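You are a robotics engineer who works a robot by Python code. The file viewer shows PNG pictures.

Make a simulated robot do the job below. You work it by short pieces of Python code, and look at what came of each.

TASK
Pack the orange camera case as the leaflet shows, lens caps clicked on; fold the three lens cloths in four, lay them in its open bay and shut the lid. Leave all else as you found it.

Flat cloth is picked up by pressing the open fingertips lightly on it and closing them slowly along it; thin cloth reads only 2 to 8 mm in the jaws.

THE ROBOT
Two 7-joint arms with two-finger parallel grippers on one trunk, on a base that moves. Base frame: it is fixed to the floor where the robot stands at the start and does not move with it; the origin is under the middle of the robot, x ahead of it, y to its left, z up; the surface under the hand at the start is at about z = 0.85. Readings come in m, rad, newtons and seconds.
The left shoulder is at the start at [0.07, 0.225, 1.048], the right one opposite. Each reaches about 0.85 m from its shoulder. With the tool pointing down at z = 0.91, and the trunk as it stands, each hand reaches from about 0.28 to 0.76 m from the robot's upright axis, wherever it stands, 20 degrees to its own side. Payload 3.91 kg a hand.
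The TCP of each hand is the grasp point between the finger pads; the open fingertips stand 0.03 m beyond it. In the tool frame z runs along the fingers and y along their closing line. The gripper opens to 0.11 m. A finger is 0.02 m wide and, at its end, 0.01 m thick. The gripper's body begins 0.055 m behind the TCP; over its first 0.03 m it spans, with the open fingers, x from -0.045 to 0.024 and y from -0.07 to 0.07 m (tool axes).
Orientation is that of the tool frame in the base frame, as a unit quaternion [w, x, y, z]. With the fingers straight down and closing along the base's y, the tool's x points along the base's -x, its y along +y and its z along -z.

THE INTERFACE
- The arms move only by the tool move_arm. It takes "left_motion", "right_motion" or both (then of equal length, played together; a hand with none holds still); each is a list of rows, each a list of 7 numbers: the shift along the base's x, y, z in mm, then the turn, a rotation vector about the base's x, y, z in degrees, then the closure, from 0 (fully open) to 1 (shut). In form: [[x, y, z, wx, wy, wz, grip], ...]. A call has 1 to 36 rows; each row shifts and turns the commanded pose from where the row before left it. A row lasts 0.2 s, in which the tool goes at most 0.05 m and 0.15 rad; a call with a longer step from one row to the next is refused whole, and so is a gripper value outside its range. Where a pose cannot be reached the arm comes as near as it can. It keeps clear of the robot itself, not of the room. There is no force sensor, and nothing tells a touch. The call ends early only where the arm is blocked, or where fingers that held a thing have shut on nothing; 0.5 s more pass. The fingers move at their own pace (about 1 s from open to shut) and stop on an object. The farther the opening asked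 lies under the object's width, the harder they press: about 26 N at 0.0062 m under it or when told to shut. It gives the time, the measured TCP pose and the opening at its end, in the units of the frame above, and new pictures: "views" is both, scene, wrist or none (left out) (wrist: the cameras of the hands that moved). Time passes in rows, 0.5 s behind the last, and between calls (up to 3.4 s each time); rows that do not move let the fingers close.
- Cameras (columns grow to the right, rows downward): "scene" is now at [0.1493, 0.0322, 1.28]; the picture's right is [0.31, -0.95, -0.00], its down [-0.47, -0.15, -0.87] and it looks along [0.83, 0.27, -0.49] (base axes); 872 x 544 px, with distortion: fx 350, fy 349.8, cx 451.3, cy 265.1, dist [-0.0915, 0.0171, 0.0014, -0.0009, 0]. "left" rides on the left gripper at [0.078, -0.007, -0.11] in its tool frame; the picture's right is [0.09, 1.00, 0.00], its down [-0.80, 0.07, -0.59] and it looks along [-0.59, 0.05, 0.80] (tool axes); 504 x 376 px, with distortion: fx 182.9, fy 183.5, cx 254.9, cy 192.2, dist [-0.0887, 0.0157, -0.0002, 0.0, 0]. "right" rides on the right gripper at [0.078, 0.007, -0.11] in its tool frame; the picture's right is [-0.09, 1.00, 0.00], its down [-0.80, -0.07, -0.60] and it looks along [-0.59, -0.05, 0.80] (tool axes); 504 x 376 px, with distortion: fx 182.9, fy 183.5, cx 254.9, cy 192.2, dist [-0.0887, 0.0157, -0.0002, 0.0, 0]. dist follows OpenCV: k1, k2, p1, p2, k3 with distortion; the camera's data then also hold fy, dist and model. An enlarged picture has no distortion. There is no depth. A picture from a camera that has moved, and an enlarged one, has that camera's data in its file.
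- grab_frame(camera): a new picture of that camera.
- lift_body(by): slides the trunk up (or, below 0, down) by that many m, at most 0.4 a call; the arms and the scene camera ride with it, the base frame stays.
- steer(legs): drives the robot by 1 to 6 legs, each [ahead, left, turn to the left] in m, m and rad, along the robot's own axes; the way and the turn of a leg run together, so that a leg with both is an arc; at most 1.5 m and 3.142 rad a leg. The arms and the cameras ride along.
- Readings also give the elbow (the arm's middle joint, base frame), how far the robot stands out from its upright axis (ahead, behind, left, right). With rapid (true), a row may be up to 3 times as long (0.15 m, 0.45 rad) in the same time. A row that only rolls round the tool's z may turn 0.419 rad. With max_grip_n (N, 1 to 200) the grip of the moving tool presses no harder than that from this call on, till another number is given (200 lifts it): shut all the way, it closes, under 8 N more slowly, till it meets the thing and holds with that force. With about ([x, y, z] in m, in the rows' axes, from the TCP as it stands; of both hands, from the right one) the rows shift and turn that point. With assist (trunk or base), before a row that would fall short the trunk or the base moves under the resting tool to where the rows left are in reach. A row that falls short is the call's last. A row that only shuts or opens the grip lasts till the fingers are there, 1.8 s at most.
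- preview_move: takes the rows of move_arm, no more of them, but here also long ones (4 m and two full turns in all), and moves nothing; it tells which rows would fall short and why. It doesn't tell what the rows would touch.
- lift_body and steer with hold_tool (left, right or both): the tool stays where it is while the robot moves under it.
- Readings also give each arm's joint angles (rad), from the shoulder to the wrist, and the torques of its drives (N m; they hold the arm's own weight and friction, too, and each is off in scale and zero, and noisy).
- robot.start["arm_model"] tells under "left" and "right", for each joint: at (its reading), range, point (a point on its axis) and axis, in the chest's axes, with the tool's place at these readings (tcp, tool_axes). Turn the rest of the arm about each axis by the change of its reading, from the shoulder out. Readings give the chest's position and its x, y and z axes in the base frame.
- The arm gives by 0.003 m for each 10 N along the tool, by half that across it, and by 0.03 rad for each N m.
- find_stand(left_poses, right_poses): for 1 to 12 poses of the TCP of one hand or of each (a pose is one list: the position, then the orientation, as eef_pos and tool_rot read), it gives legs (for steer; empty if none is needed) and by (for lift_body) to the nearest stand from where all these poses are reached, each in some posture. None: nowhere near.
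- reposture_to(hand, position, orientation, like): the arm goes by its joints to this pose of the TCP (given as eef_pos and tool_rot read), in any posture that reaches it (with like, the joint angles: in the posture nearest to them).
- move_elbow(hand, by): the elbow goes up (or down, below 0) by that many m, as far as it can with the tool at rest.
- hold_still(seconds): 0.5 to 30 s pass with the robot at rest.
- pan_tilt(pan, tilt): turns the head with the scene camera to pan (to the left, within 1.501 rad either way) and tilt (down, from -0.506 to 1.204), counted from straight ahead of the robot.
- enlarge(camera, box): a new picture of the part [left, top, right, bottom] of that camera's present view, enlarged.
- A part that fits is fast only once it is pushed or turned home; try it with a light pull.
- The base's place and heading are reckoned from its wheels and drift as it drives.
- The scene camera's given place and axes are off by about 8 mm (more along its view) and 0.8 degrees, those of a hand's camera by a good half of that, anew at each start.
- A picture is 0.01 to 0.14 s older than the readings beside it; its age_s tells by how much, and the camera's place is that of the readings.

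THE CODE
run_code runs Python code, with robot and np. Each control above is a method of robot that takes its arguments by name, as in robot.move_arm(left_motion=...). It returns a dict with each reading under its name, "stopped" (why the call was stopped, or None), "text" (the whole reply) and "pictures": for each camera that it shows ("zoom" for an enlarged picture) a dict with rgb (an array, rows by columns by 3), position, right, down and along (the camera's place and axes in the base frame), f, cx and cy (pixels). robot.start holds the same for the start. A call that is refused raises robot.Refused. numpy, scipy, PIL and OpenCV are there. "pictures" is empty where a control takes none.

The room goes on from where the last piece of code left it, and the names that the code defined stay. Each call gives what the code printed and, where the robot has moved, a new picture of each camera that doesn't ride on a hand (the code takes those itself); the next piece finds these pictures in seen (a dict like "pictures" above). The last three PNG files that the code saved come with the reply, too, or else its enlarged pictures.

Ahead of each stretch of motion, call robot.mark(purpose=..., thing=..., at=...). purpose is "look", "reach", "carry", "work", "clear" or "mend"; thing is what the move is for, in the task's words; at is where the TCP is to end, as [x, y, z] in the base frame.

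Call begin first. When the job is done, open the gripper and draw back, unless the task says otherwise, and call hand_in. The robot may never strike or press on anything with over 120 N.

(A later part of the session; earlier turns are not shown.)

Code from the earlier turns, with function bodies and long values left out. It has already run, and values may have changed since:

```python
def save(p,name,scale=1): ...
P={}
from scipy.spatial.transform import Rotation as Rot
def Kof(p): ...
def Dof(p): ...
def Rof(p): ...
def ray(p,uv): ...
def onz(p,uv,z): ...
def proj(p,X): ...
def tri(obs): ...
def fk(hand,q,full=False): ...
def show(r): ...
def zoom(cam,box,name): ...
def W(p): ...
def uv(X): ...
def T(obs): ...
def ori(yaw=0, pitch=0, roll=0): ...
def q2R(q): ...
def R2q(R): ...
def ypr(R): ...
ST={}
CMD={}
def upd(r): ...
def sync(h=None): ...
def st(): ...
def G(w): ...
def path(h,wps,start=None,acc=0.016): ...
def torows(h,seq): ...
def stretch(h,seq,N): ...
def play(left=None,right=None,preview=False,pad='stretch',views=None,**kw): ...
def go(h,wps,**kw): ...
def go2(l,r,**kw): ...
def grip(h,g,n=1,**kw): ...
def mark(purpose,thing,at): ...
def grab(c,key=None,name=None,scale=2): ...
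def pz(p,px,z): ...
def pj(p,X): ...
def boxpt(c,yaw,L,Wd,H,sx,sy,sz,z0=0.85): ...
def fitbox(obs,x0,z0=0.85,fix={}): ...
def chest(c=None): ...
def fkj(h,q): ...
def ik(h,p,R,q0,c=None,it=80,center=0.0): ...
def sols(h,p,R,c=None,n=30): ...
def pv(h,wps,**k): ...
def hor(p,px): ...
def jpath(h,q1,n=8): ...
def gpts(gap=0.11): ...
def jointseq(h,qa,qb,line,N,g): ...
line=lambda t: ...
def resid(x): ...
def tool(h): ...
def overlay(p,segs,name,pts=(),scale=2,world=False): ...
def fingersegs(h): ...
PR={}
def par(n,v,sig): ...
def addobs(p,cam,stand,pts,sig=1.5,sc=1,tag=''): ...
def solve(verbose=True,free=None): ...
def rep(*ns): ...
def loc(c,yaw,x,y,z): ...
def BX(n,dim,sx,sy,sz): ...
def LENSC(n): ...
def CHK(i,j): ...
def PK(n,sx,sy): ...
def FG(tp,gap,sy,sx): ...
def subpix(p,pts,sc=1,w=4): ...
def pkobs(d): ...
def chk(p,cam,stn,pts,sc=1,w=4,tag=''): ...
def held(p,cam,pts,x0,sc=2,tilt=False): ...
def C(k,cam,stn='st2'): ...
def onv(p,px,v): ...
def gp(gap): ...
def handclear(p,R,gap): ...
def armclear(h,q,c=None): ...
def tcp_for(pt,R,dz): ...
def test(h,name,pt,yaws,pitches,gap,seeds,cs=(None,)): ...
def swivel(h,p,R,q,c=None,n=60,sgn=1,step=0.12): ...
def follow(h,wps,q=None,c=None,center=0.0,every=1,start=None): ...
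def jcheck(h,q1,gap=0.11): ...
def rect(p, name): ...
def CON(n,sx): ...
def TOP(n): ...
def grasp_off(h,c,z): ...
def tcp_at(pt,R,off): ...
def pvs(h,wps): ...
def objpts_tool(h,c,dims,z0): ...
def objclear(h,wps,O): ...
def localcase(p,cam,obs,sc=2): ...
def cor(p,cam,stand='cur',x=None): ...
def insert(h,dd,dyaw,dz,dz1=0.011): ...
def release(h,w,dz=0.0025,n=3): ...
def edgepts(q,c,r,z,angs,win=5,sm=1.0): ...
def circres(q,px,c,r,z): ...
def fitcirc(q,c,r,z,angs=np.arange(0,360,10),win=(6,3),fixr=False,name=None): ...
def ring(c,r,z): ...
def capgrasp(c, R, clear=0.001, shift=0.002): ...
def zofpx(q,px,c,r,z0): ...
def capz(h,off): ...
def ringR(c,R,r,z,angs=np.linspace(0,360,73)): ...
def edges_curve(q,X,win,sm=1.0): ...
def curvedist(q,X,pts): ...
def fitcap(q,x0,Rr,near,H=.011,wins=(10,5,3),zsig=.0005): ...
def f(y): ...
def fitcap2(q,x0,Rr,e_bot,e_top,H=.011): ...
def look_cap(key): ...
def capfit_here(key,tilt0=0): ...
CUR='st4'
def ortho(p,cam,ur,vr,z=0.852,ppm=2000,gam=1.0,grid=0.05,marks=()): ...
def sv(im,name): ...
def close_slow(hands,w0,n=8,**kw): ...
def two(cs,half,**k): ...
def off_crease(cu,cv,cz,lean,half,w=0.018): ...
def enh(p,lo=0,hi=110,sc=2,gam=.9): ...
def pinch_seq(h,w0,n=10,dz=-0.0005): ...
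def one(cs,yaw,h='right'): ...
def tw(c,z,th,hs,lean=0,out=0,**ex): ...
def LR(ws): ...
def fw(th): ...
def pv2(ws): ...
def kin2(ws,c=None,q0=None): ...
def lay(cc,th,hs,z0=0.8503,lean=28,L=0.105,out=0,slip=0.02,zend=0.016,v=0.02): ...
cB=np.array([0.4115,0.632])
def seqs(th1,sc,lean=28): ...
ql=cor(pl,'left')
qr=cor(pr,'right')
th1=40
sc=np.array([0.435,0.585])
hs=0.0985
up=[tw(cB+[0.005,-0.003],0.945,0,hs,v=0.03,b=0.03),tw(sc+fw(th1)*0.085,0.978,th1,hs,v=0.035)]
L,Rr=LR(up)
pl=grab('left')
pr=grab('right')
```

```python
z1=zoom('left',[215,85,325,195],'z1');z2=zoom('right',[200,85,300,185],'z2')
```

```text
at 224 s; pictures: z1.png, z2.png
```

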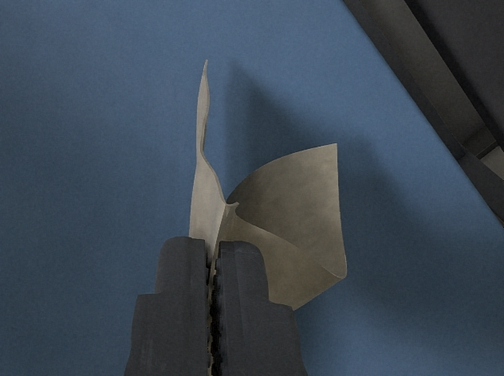

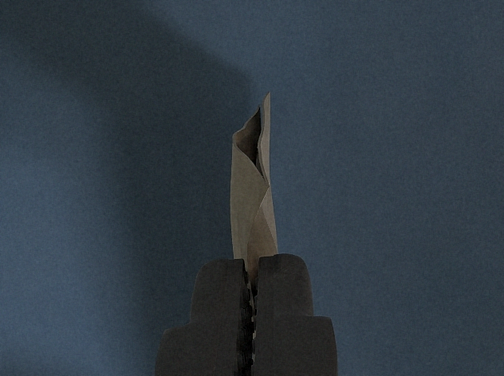

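```python
cc=sc-fw(th1)*0.05
ly=lay(cc,th1,hs,lean=31,slip=0.025)
print(pv2(ly)[:100])
L,Rr=LR(ly);mark('work','beige lens cloth',L[-1]['p']);go2(L,Rr);st()
pl=grab('left');pr=grab('right');sv(np.hstack([enh(pl,0,220,1.5),enh(pr,0,220,1.5)]),'z1')
z3=zoom('scene',[300,260,470,400],'z3')
```

```text
every row is in reach
left [0.321  0.616  0.8925] ypr [-50.   -0.3  30.9] gap 0.0019 err mm [-0.5 -2.4  0.5] q [1.299, -0.007, -2.409, 1.927, -1.464, -0.744, 2.925] elbow [0.39 0.69 1.28]
right [0.4481 0.4655 0.8932] ypr [129.9   0.  -30.7] gap 0.0019 err mm [-0.1 -2.   1.2] q [1.29, 0.461, -2.196, 1.808, -0.316, -0.646, 0.295] elbow [0.37 0.13 1.29]
t 227.5 stopped None chest [0.0441 0.4752 1.3781]
at 228 s; pictures: scene, z1.png, z3.png
```

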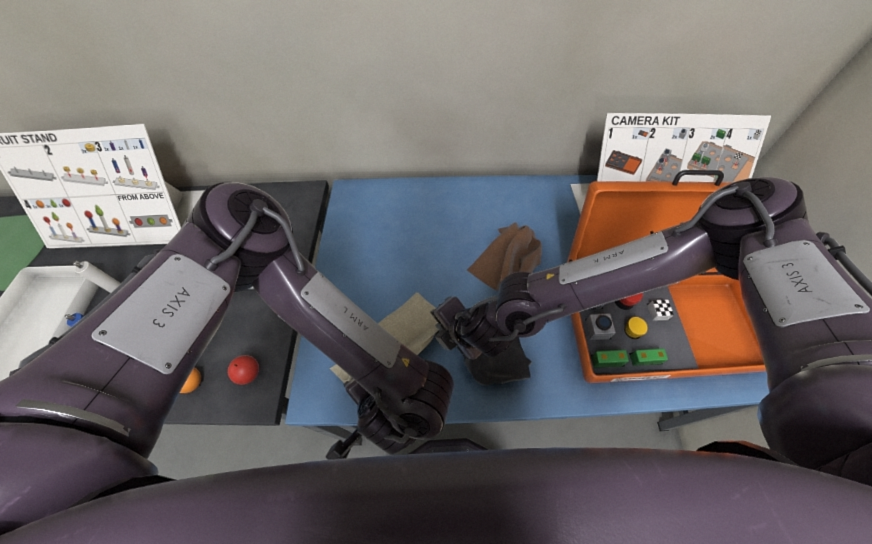

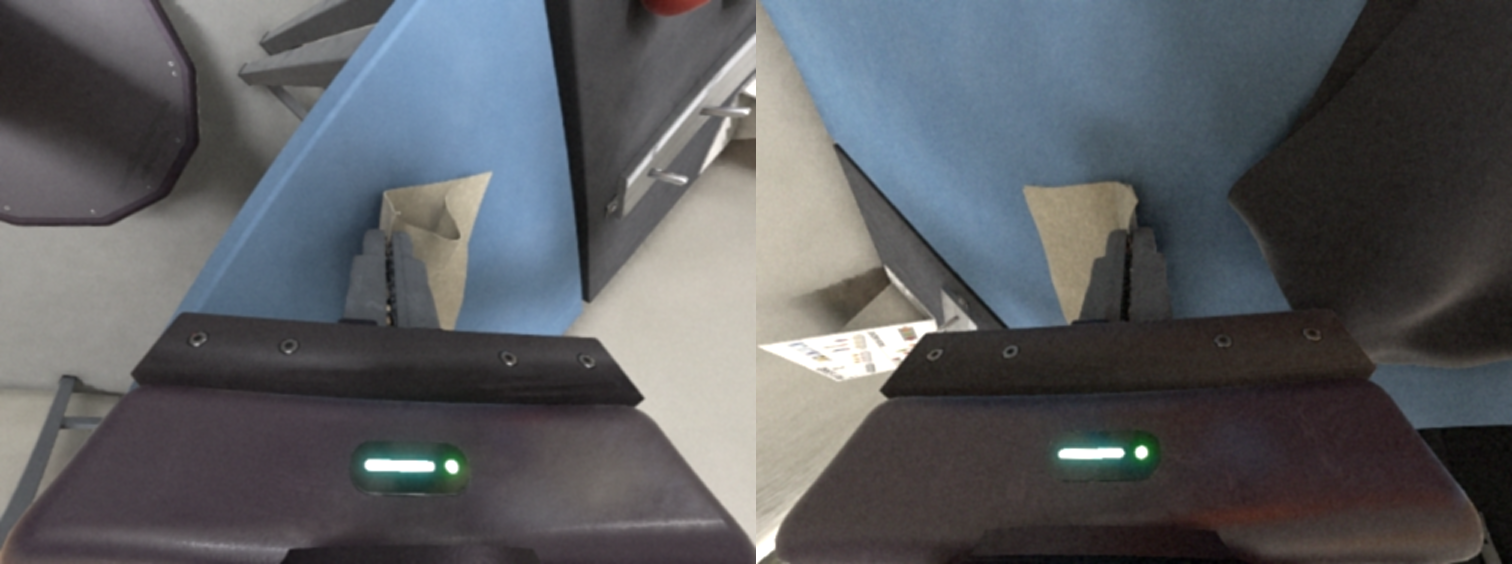

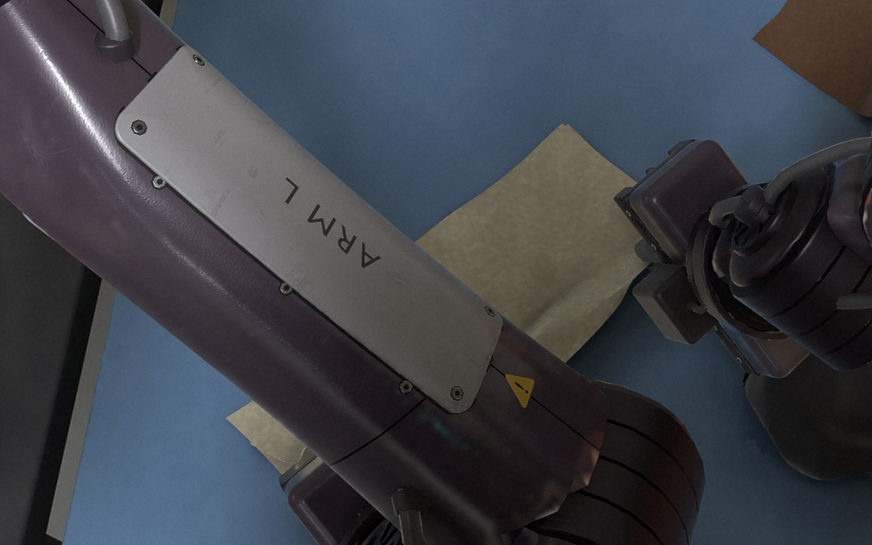

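```python
f1=fw(th1)
out=[tw(cc,0.8665,th1,hs,31,g=G(0.016),v=0.01)]
L,Rr=LR(out);mark('clear','beige lens cloth',tw(cc-f1*0.01,0.93,th1,hs,10)[0]['p'])
play(left=[(CMD['left'][0],CMD['left'][1],G(0.016))],right=[(CMD['right'][0],CMD['right'][1],G(0.016))])
z1=zoom('left',[215,85,345,205],'z1')
out=[tw(cc-f1*0.016,0.893,th1,hs,25,v=0.02,b=0.015),tw(cc+f1*0.01,0.94,th1-12,hs+0.005,3,g=G(0.04))]
L,Rr=LR(out);go2(L,Rr);st()
pl=grab('left');pr=grab('right');sv(np.hstack([enh(pl,0,220,1.5),enh(pr,0,220,1.5)]),'z2')
z3=zoom('scene',[300,260,470,400],'z3')
```

```text
left [0.3537 0.6494 0.9704] ypr [-62.2  -0.3   2.9] gap 0.0407 err mm [-0.6 -0.5  0.4] q [1.588, 0.754, -2.189, 2.203, -1.073, -0.382, 1.847] elbow [0.34 0.89 1.37]
right [0.4509 0.4665 0.971 ] ypr [117.8   0.3  -2.9] gap 0.041 err mm [-0.6 -0.6  1. ] q [1.424, 0.265, -1.876, 1.667, -1.204, -0.211, 0.902] elbow [0.4  0.19 1.33]
t 231.3 stopped None chest [0.0444 0.4766 1.3796]
at 231 s; pictures: scene, z1.png, z2.png, z3.png
```

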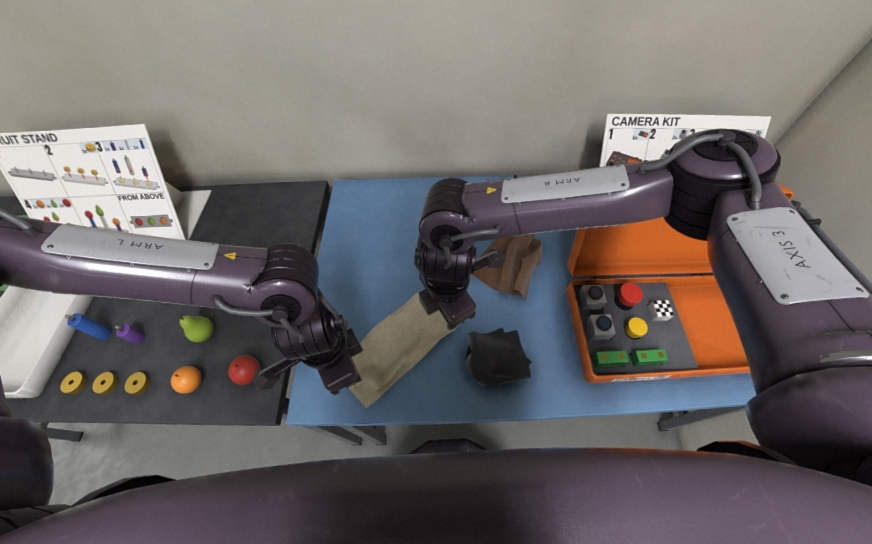

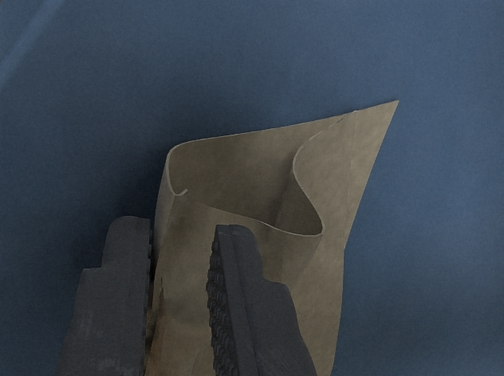

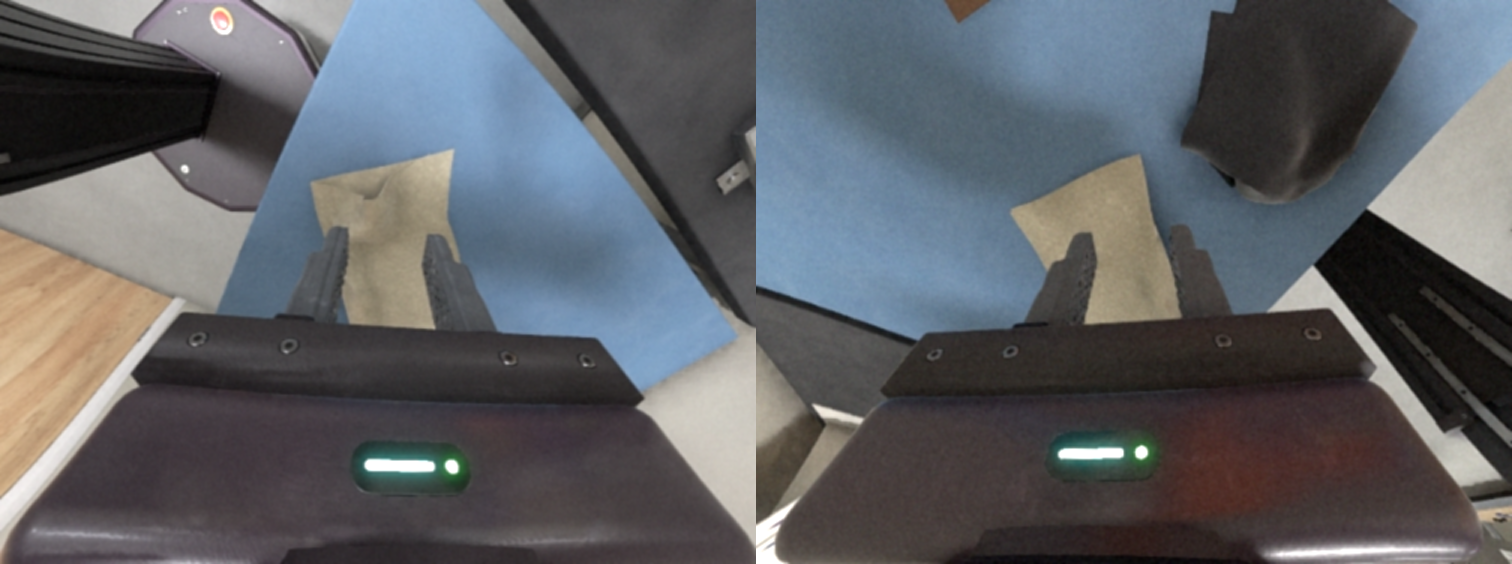

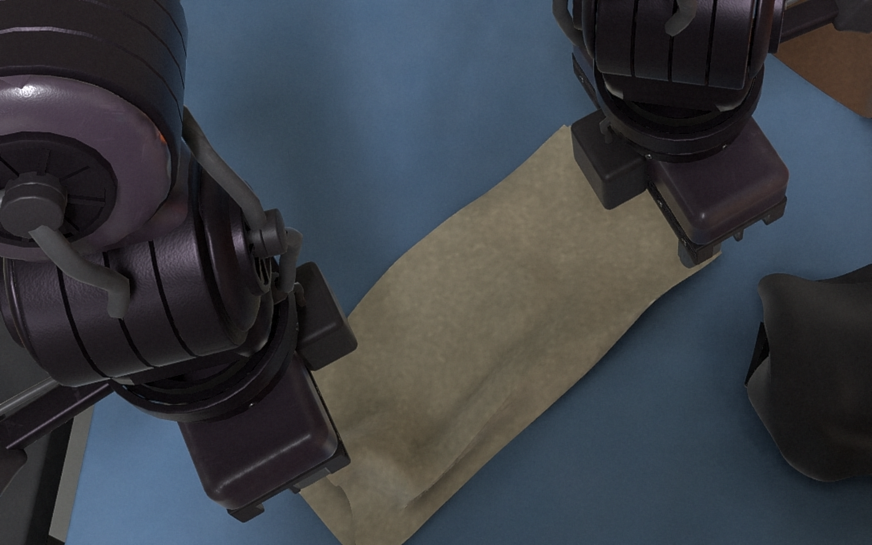

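```python
z1=zoom('left',[195,85,315,175],'z1');p=grab('scene','b1');P['b1l']=pl;P['b1r']=pr
a=ortho(p,'scene',(0.27,0.60),(0.42,0.76),z=0.854,ppm=2200,gam=.8)
sv(a,'z2')
sv(np.hstack([ortho(pl,'left',(0.27,0.60),(0.42,0.76),z=0.854,ppm=2200,gam=.8),ortho(pr,'right',(0.27,0.60),(0.42,0.76),z=0.854,ppm=2200,gam=.7)]),'z3')
```

```text
at 231 s; pictures: z1.png, z2.png, z3.png
```

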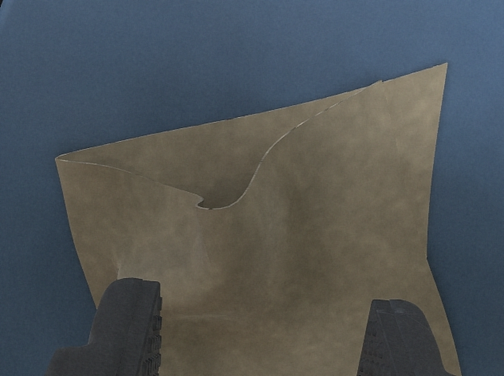

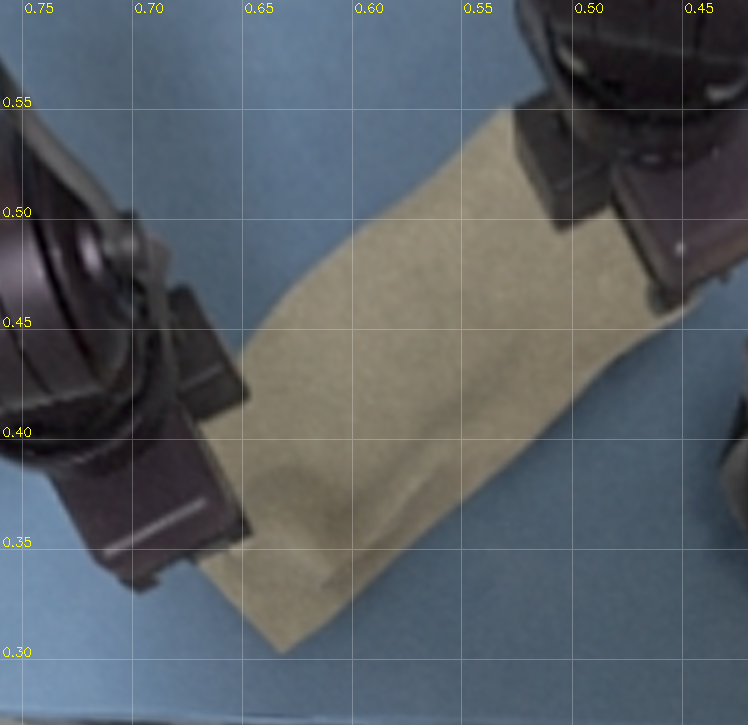

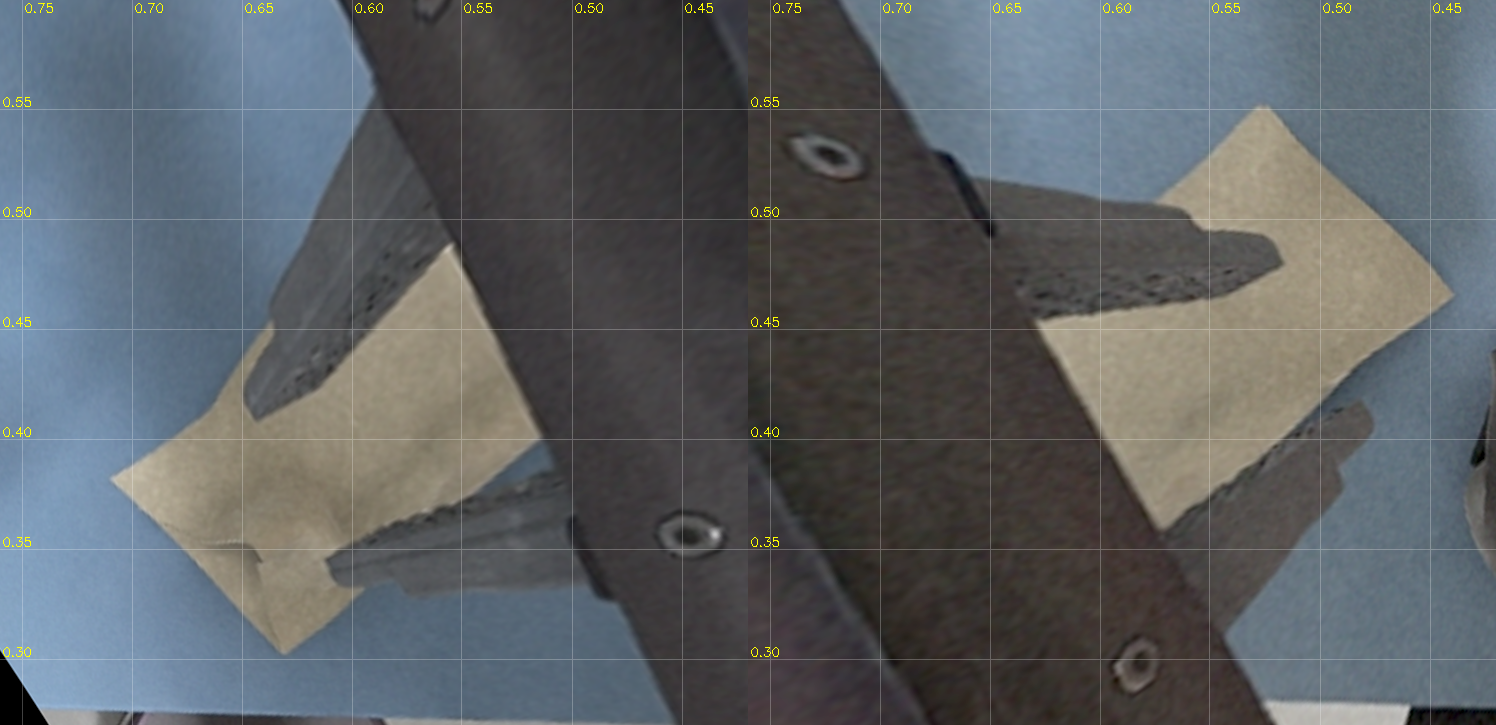

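```python
def basepose(): x,y,h=ST['robot x, y, heading'];p=uv([x,y,0]);return np.array([p[0],p[1],np.degrees(h)-18.5])
print(basepose())
def emul(ws,bn):
    b0=basepose();Rz=Rot.from_euler('z',b0[2]-bn[2],degrees=True);out=[]
    for w in ws:
        o=[]
        for d in w:
            d=dict(d);d['p']=np.array([b0[0],b0[1],0])+Rz.apply(np.array(d['p'])-[bn[0],bn[1],0]);d['R']=Rz*d['R'];o.append(d)
        out.append(o)
    return out
hs2=0.0405;OUT=12
def baylay(cu,cv,z0,th=0,lean=22,L=0.10,slip=0.012):
    return lay((cu,cv),th,hs2,z0=z0,lean=lean,L=L,out=OUT,slip=slip,zend=0.02)
pre=[tw((0.425,0.576),0.90,-48,hs2,0,OUT),tw((0.425,0.576),0.85,-48,hs2,0,OUT),tw((0.425,0.576),0.98,-48,hs2,0,OUT)]
print(pv2(pre))
bl=[tw((0.44,-0.135),1.04,0,hs2,0,OUT)]+baylay(0.385,-0.135,0.858)
for w in bl: print([handclear(d['p'],d['R'],0.012).round(3) for d in w])
for bn in((0.038,0.0,0),(0.038,0.05,0),(0.038,0.1,-15),(0.038,0.14,-25),(0.038,0.1,-25),(0.02,0.05,-15),(0.038,0.2,-30),(0.0,0.05,0)):
    print(bn,pv2(pre+emul(bl,bn))[:230])
```

```text
[0.0378 0.4759 0.1211]
every row is in reach
[array([0.091, 0.289, 0.162, 0.379]), array([0.089, 0.289, 0.144, 0.195])]
[array([0.029, 0.199, 0.072, 0.379]), array([0.013, 0.199, 0.072, 0.195])]
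[array([0.058, 0.203, 0.06 , 0.379]), array([0.032, 0.203, 0.058, 0.195])]
[array([0.093, 0.236, 0.067, 0.379]), array([0.086, 0.236, 0.041, 0.195])]
[array([0.135, 0.272, 0.031, 0.379]), array([0.13 , 0.272, 0.031, 0.195])]
[array([0.143, 0.282, 0.026, 0.379]), array([0.139, 0.282, 0.026, 0.195])]
(0.038, 0.0, 0) every row is in reach
(0.038, 0.05, 0) every row is in reach
(0.038, 0.1, -15) every row is in reach
(0.038, 0.14, -25) every row is in reach
(0.038, 0.1, -25) every row is in reach
(0.02, 0.05, -15) every row is in reach
(0.038, 0.2, -30) every row is in reach
(0.0, 0.05, 0) every row is in reach
at 231 s; pictures: scene
```

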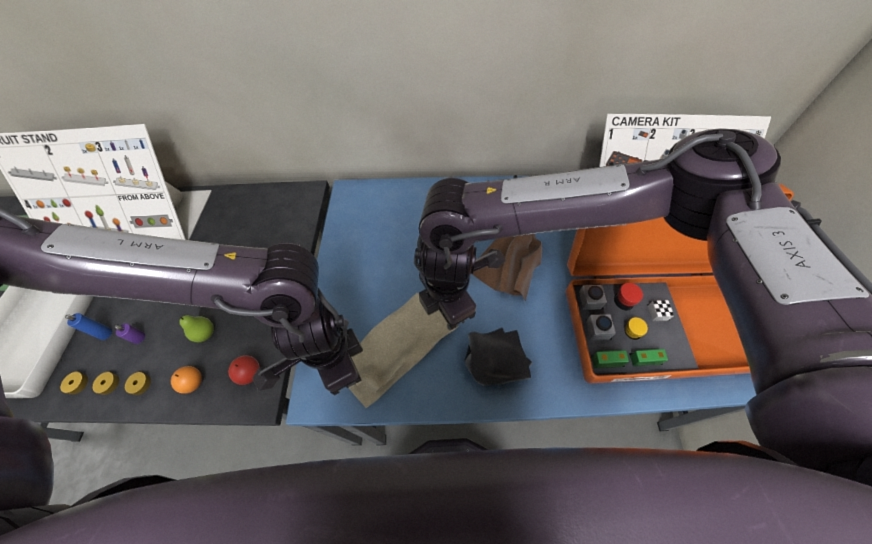

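```python
c2=np.array([0.425,0.576]);th2=-48;w0=0.052
A=[tw(c2+[-0.005,-0.003],0.925,-12,0.072,0,7,g=G(w0),b=0.05),tw(c2,0.885,th2,hs2,0,OUT,g=G(w0),b=0.02),tw(c2,0.8500,th2,hs2,0,OUT,g=G(w0),v=0.012)]
print(pv2(A)[:100])
L,Rr=LR(A);mark('reach','beige lens cloth',L[-1]['p']);go2(L,Rr);st()
pl=grab('left');pr=grab('right');sv(np.hstack([enh(pl,0,220,1.5),enh(pr,0,220,1.5)]),'z1')
z3=zoom('scene',[300,260,470,400],'z3')
```

```text
every row is in reach
left [0.4589 0.6061 0.8824] ypr [-138.    12.     0.1] gap 0.0517 err mm [-0.8 -1.2  3.1] q [1.429, 0.482, -2.197, 1.52, -0.829, 0.108, 0.208] elbow [0.38 0.83 1.33]
right [0.3894 0.5442 0.882 ] ypr [41.8 12.   0.2] gap 0.049 err mm [-0.9 -0.6  2.7] q [1.031, 0.159, -1.794, 1.553, -1.028, -0.644, 2.089] elbow [0.36 0.22 1.22]
t 235.3 stopped None chest [0.0432 0.4764 1.3788]
at 235 s; pictures: scene, z1.png, z3.png
```

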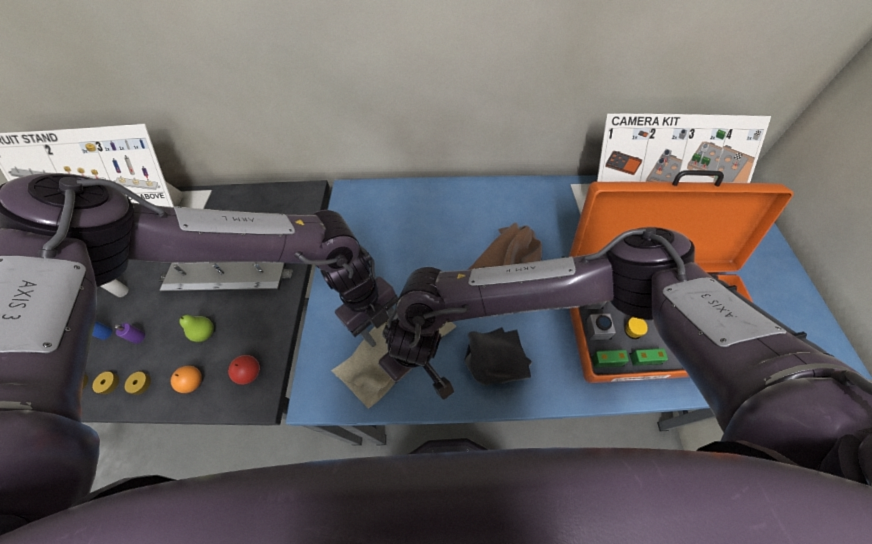

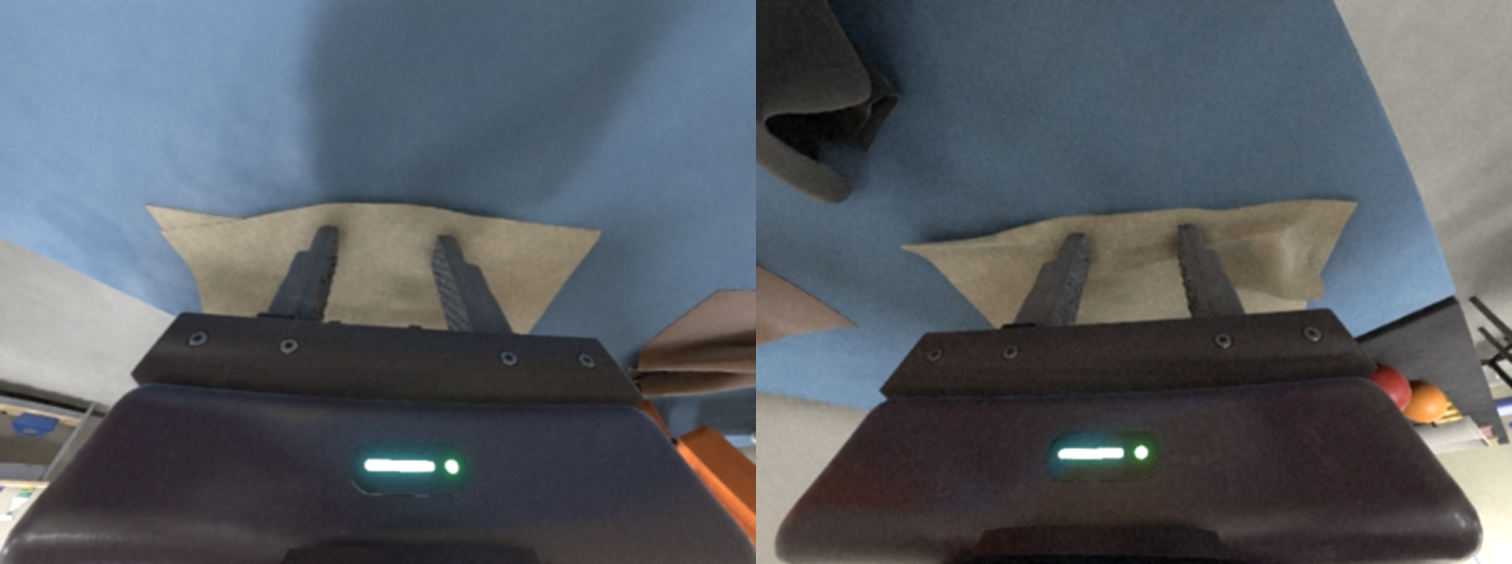

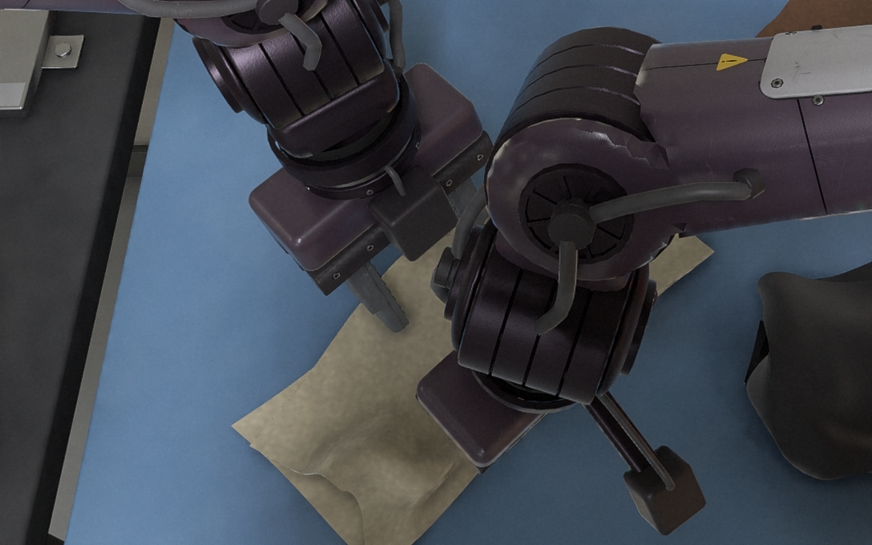

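```python
def pseq(h,w0,ws=(0.8,0.62,0.45,0.28,0),dz=0.0008):
    p,R,_=CMD[h];return [(p+[0,0,dz*(k+1)/len(ws)],R,G(w0*x)) for k,x in enumerate(ws)]
mark('work','beige lens cloth',uv(CMD['left'][0]))
play(left=pseq('left',w0),right=pseq('right',w0),max_grip_n=10);st()
z1=zoom('left',[190,110,330,220],'z1');z2=zoom('right',[180,110,320,220],'z2');z3=zoom('scene',[300,260,470,410],'z3')
```

```text
left [0.4588 0.6056 0.8826] ypr [-138.2   12.     0.2] gap 0.003 err mm [-1.  -1.6  2.5] q [1.428, 0.485, -2.196, 1.527, -0.829, 0.105, 0.204] elbow [0.38 0.83 1.33]
right [0.3901 0.5439 0.8823] ypr [41.7 12.3  0. ] gap 0.0034 err mm [-0.2 -0.8  2.2] q [1.03, 0.161, -1.792, 1.557, -1.03, -0.649, 2.089] elbow [0.36 0.22 1.22]
t 240.1 stopped None chest [0.0441 0.4766 1.3787]
at 240 s; pictures: scene, z1.png, z2.png, z3.png
```

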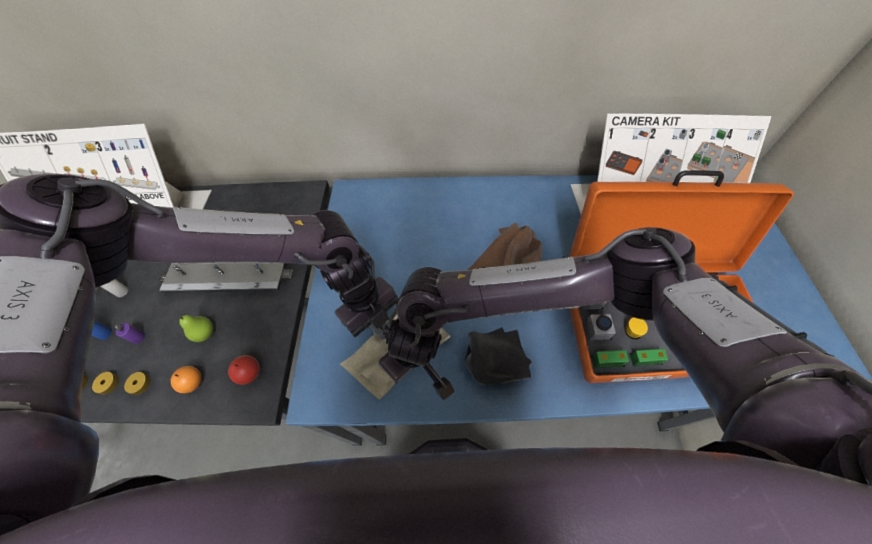

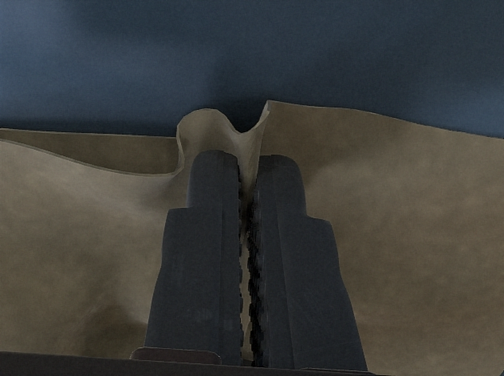

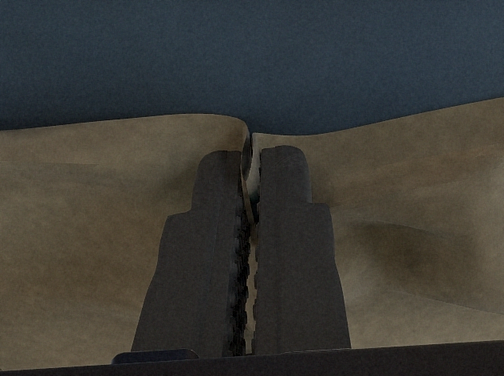

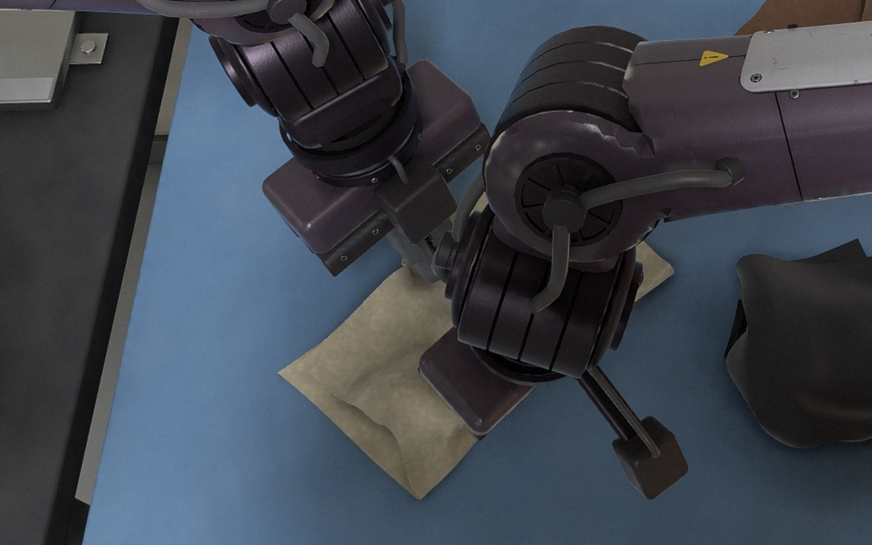

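```python
pl=grab('left');pr=grab('right')
sv(np.hstack([ortho(pl,'left',(0.27,0.60),(0.42,0.76),z=0.853,ppm=2200,gam=.8),ortho(pr,'right',(0.27,0.60),(0.42,0.76),z=0.853,ppm=2200,gam=.7)]),'z3')
z1=zoom('left',[222,125,302,185],'z1');z2=zoom('left',[100,110,400,220],'z2')
sv(enh(z1,0,150,2),'z1');sv(enh(z2,0,170,3),'z2')
```

```text
at 240 s; pictures: z3.png, z1.png, z2.png
```

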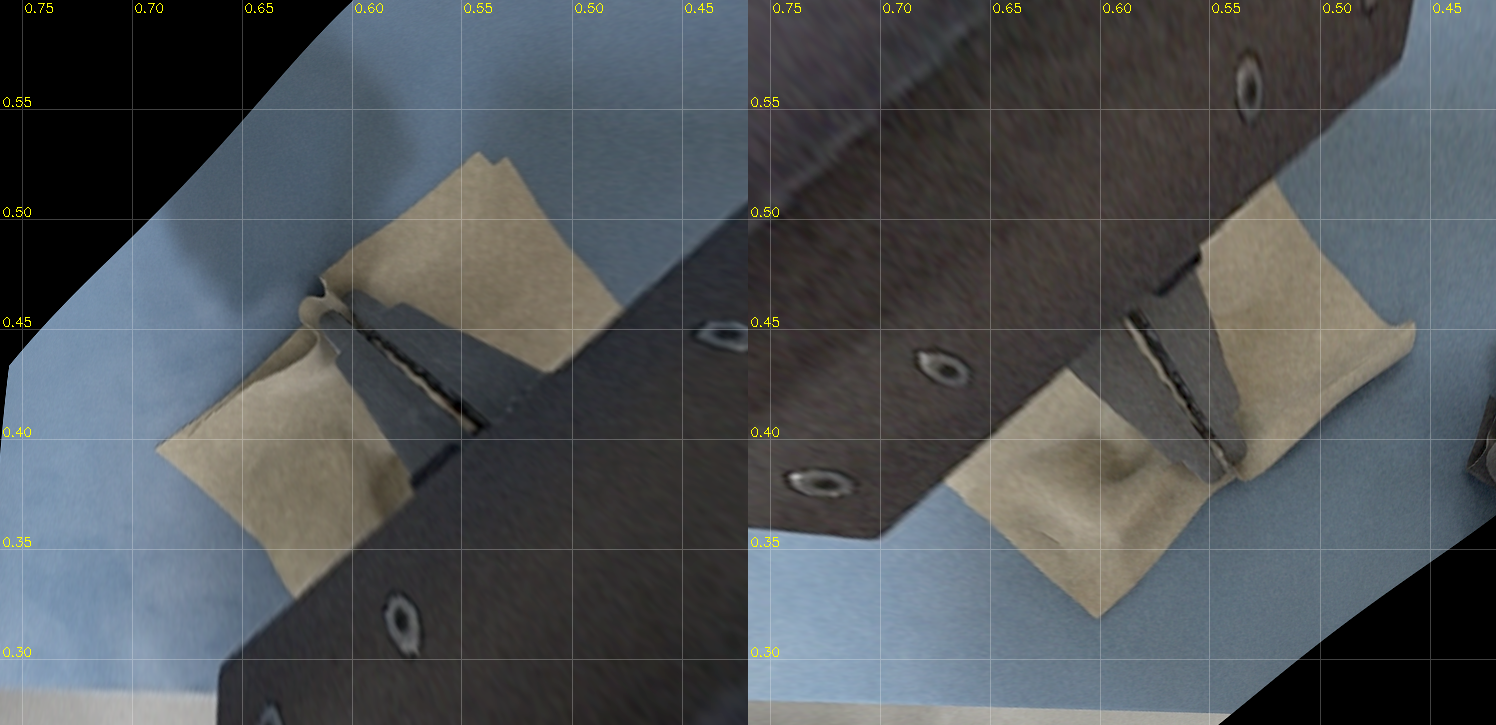

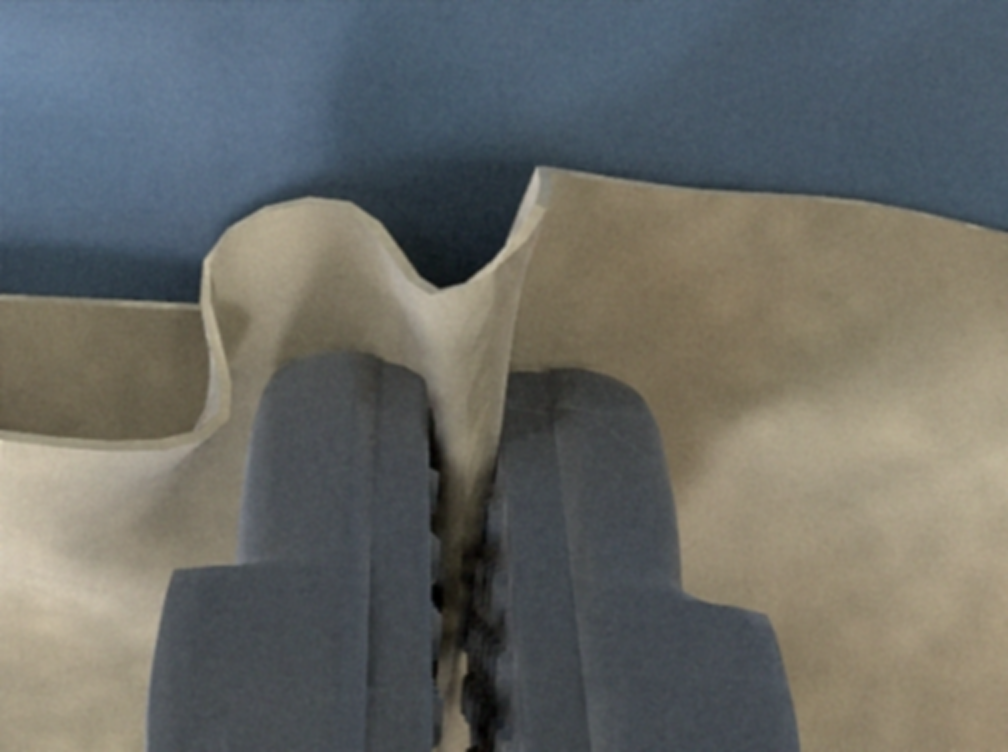

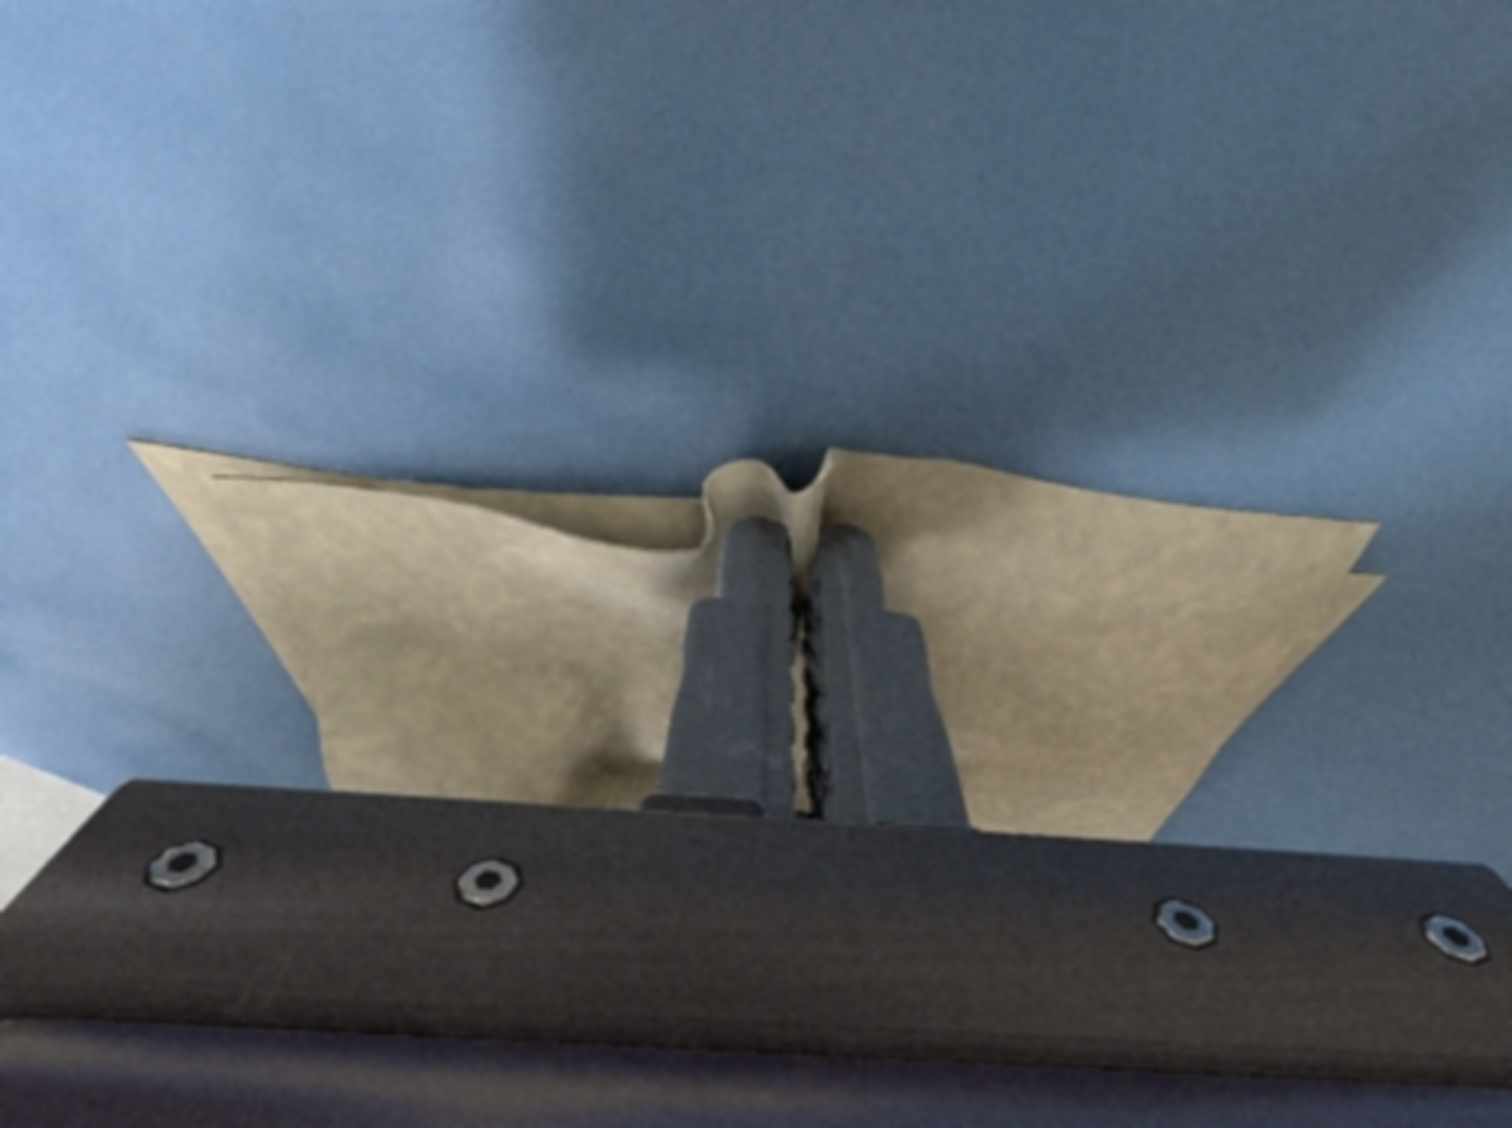

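```python
up=[tw(c2,0.97,th2+3,hs2,0,OUT,v=0.025,b=0.05),tw((0.43,0.50),1.065,5,hs2,0,OUT,v=0.035)]
print(pv2(up)[:100])
L,Rr=LR(up);mark('carry','beige lens cloth',L[-1]['p']);go2(L,Rr);st()
z1=zoom('left',[190,80,330,190],'z1');z2=zoom('right',[180,80,320,190],'z2');z3=zoom('scene',[370,290,500,420],'z3')
```

```text
every row is in reach
left [0.4255 0.5453 1.0956] ypr [-85.   12.1   0.2] gap 0.003 err mm [-0.4 -1.3  1.3] q [1.733, 0.674, -1.836, 2.121, -1.154, 0.024, 1.524] elbow [0.35 0.87 1.41]
right [0.4327 0.4522 1.0964] ypr [95.2 12.4 -0.3] gap 0.0034 err mm [-1.3 -1.3  2.1] q [1.632, 0.531, -1.717, 1.993, -1.23, 0.037, 1.375] elbow [0.38 0.12 1.39]
t 243.6 stopped None chest [0.0446 0.4761 1.3795]
at 244 s; pictures: scene, z1.png, z2.png, z3.png
```

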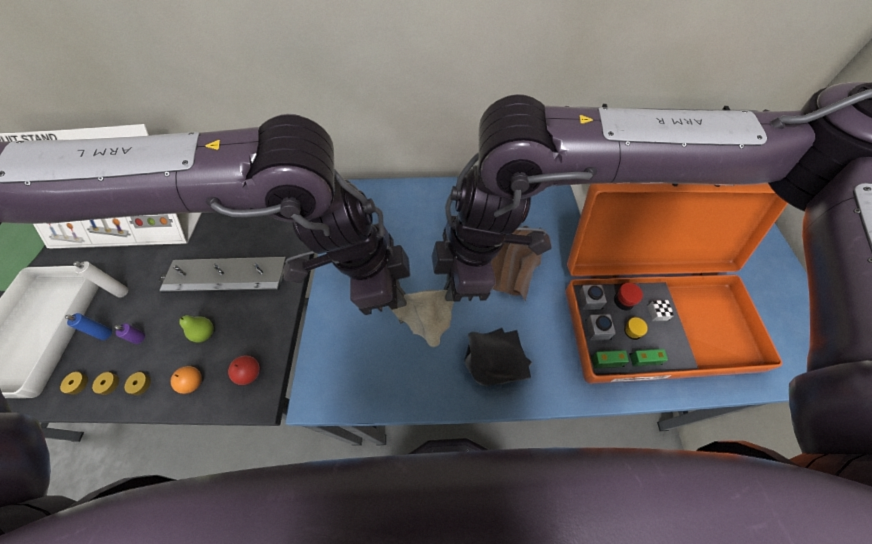

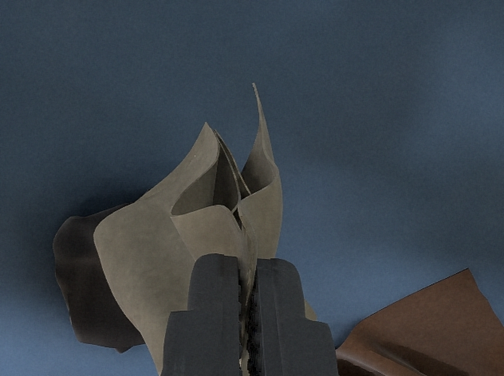

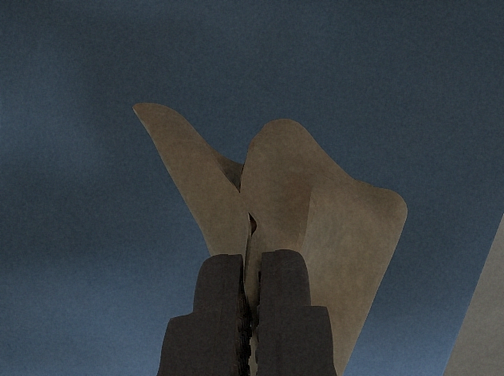

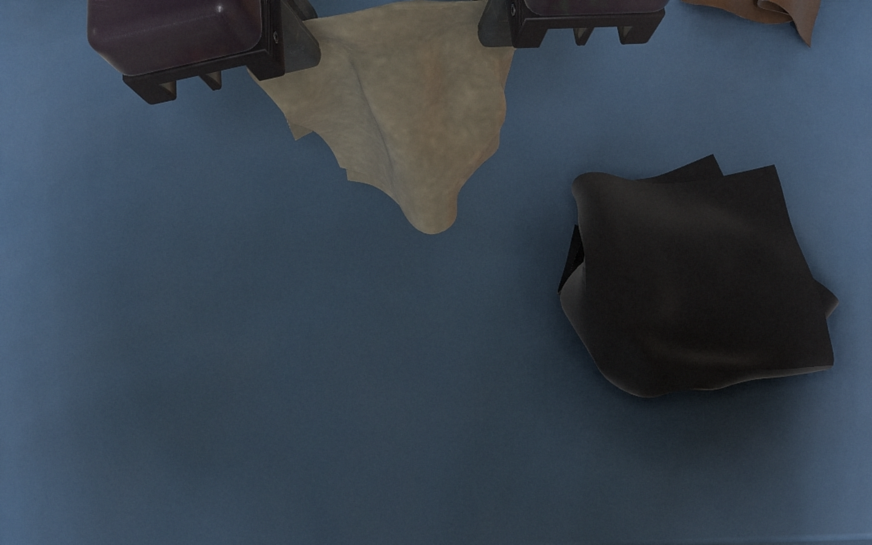

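```python
q1=cor(z1,'left');q2=cor(z2,'right');q3=cor(z3,'scene')
for nm,o in(('bulge',[(q1,(94,237)),(q2,(407,205)),(q3,(432,232))]),('near corner',[(q1,(207,122)),(q3,(348,178))]),('far corner',[(q1,(254,84)),(q3,(297,138))]),('near crease end',[(q2,(283,120)),(q3,(500,148))])):
    print(nm,T(o))
```

```text
bulge (array([0.376 , 0.4886, 0.9844]), [0.0015, 0.0019, 0.0026])
near corner (array([0.4129, 0.5284, 0.9581]), [0.0008, 0.0008])
far corner (array([0.4272, 0.5502, 0.9716]), [0.0002, 0.0002])
near crease end (array([0.4221, 0.4616, 0.9643]), [0.0022, 0.0022])
at 244 s; pictures: none, as the robot has not moved
```

```python
def leg(bn):
    b0=basepose();d=Rot.from_euler('z',-b0[2],degrees=True).apply([bn[0]-b0[0],bn[1]-b0[1],0])[:2];t=np.radians(bn[2]-b0[2])
    V=np.array([[np.sin(t)/t,-(1-np.cos(t))/t],[(1-np.cos(t))/t,np.sin(t)/t]]) if abs(t)>1e-4 else np.eye(2)
    x=np.linalg.solve(V,d);return [float(x[0]),float(x[1]),float(t)]
BAYSTAND=(0.038,0.17,-27)
lg=leg(BAYSTAND);print(lg)
mark('carry','beige lens cloth',(0.40,0.06,1.095))
r=robot.steer(legs=[lg]);upd(r);sync();print(r['stopped'],basepose());st()
```

```text
[0.071993739924495, -0.30037515952027166, -0.47335298641951806]
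None [  0.0357   0.1729 -27.2663]
left [0.413  0.0577 1.0955] ypr [-112.5   11.9    0. ] gap 0.003 err mm [0. 0. 0.] q [1.733, 0.672, -1.836, 2.121, -1.157, 0.028, 1.524] elbow [0.5  0.38 1.41]
right [ 0.3774 -0.0284  1.0957] ypr [67.5 12.3 -0.1] gap 0.0034 err mm [0. 0. 0.] q [1.63, 0.527, -1.719, 1.99, -1.23, 0.035, 1.377] elbow [ 0.17 -0.3   1.39]
t 246.9 stopped None chest [0.0434 0.1716 1.3795]
at 247 s; pictures: scene
```

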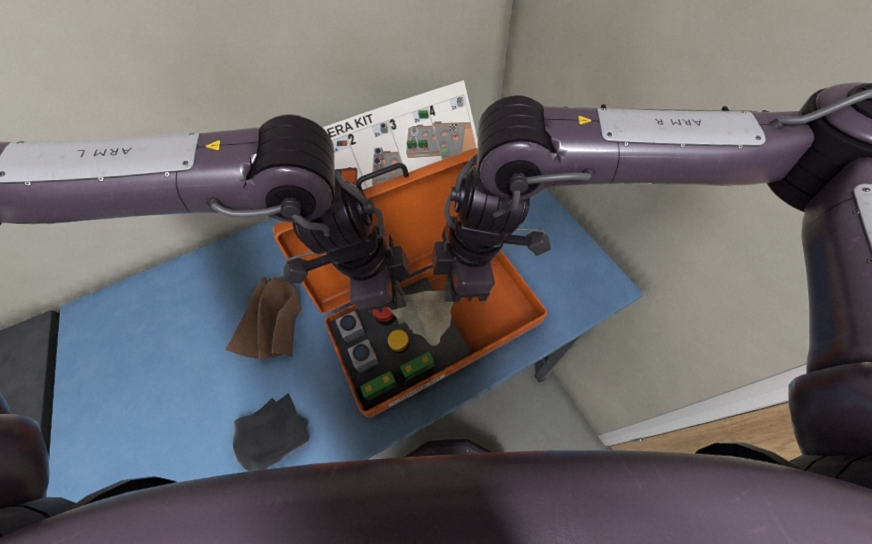

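```python
print(PR['st4'],CUR)
p=grab('scene','d0');pr=grab('right','d0r')
mk=[(0.32,-0.228),(0.32,0.196),(0.54,-0.228),(0.54,0.196)]
sv(np.hstack([ortho(p,'scene',(0.27,0.60),(-0.28,0.24),z=0.90,ppm=1800,gam=.8,marks=mk)]),'z1')
sv(np.hstack([ortho(pr,'right',(0.27,0.60),(-0.28,0.05),z=0.90,ppm=2000,gam=.7,marks=mk),ortho(P['c2'],'scene',(0.27,0.60),(-0.28,0.05),z=0.90,ppm=2000,gam=.8,marks=mk)]),'z2')
```

```text
[0. 0. 0.] st4
at 247 s; pictures: z1.png, z2.png
```

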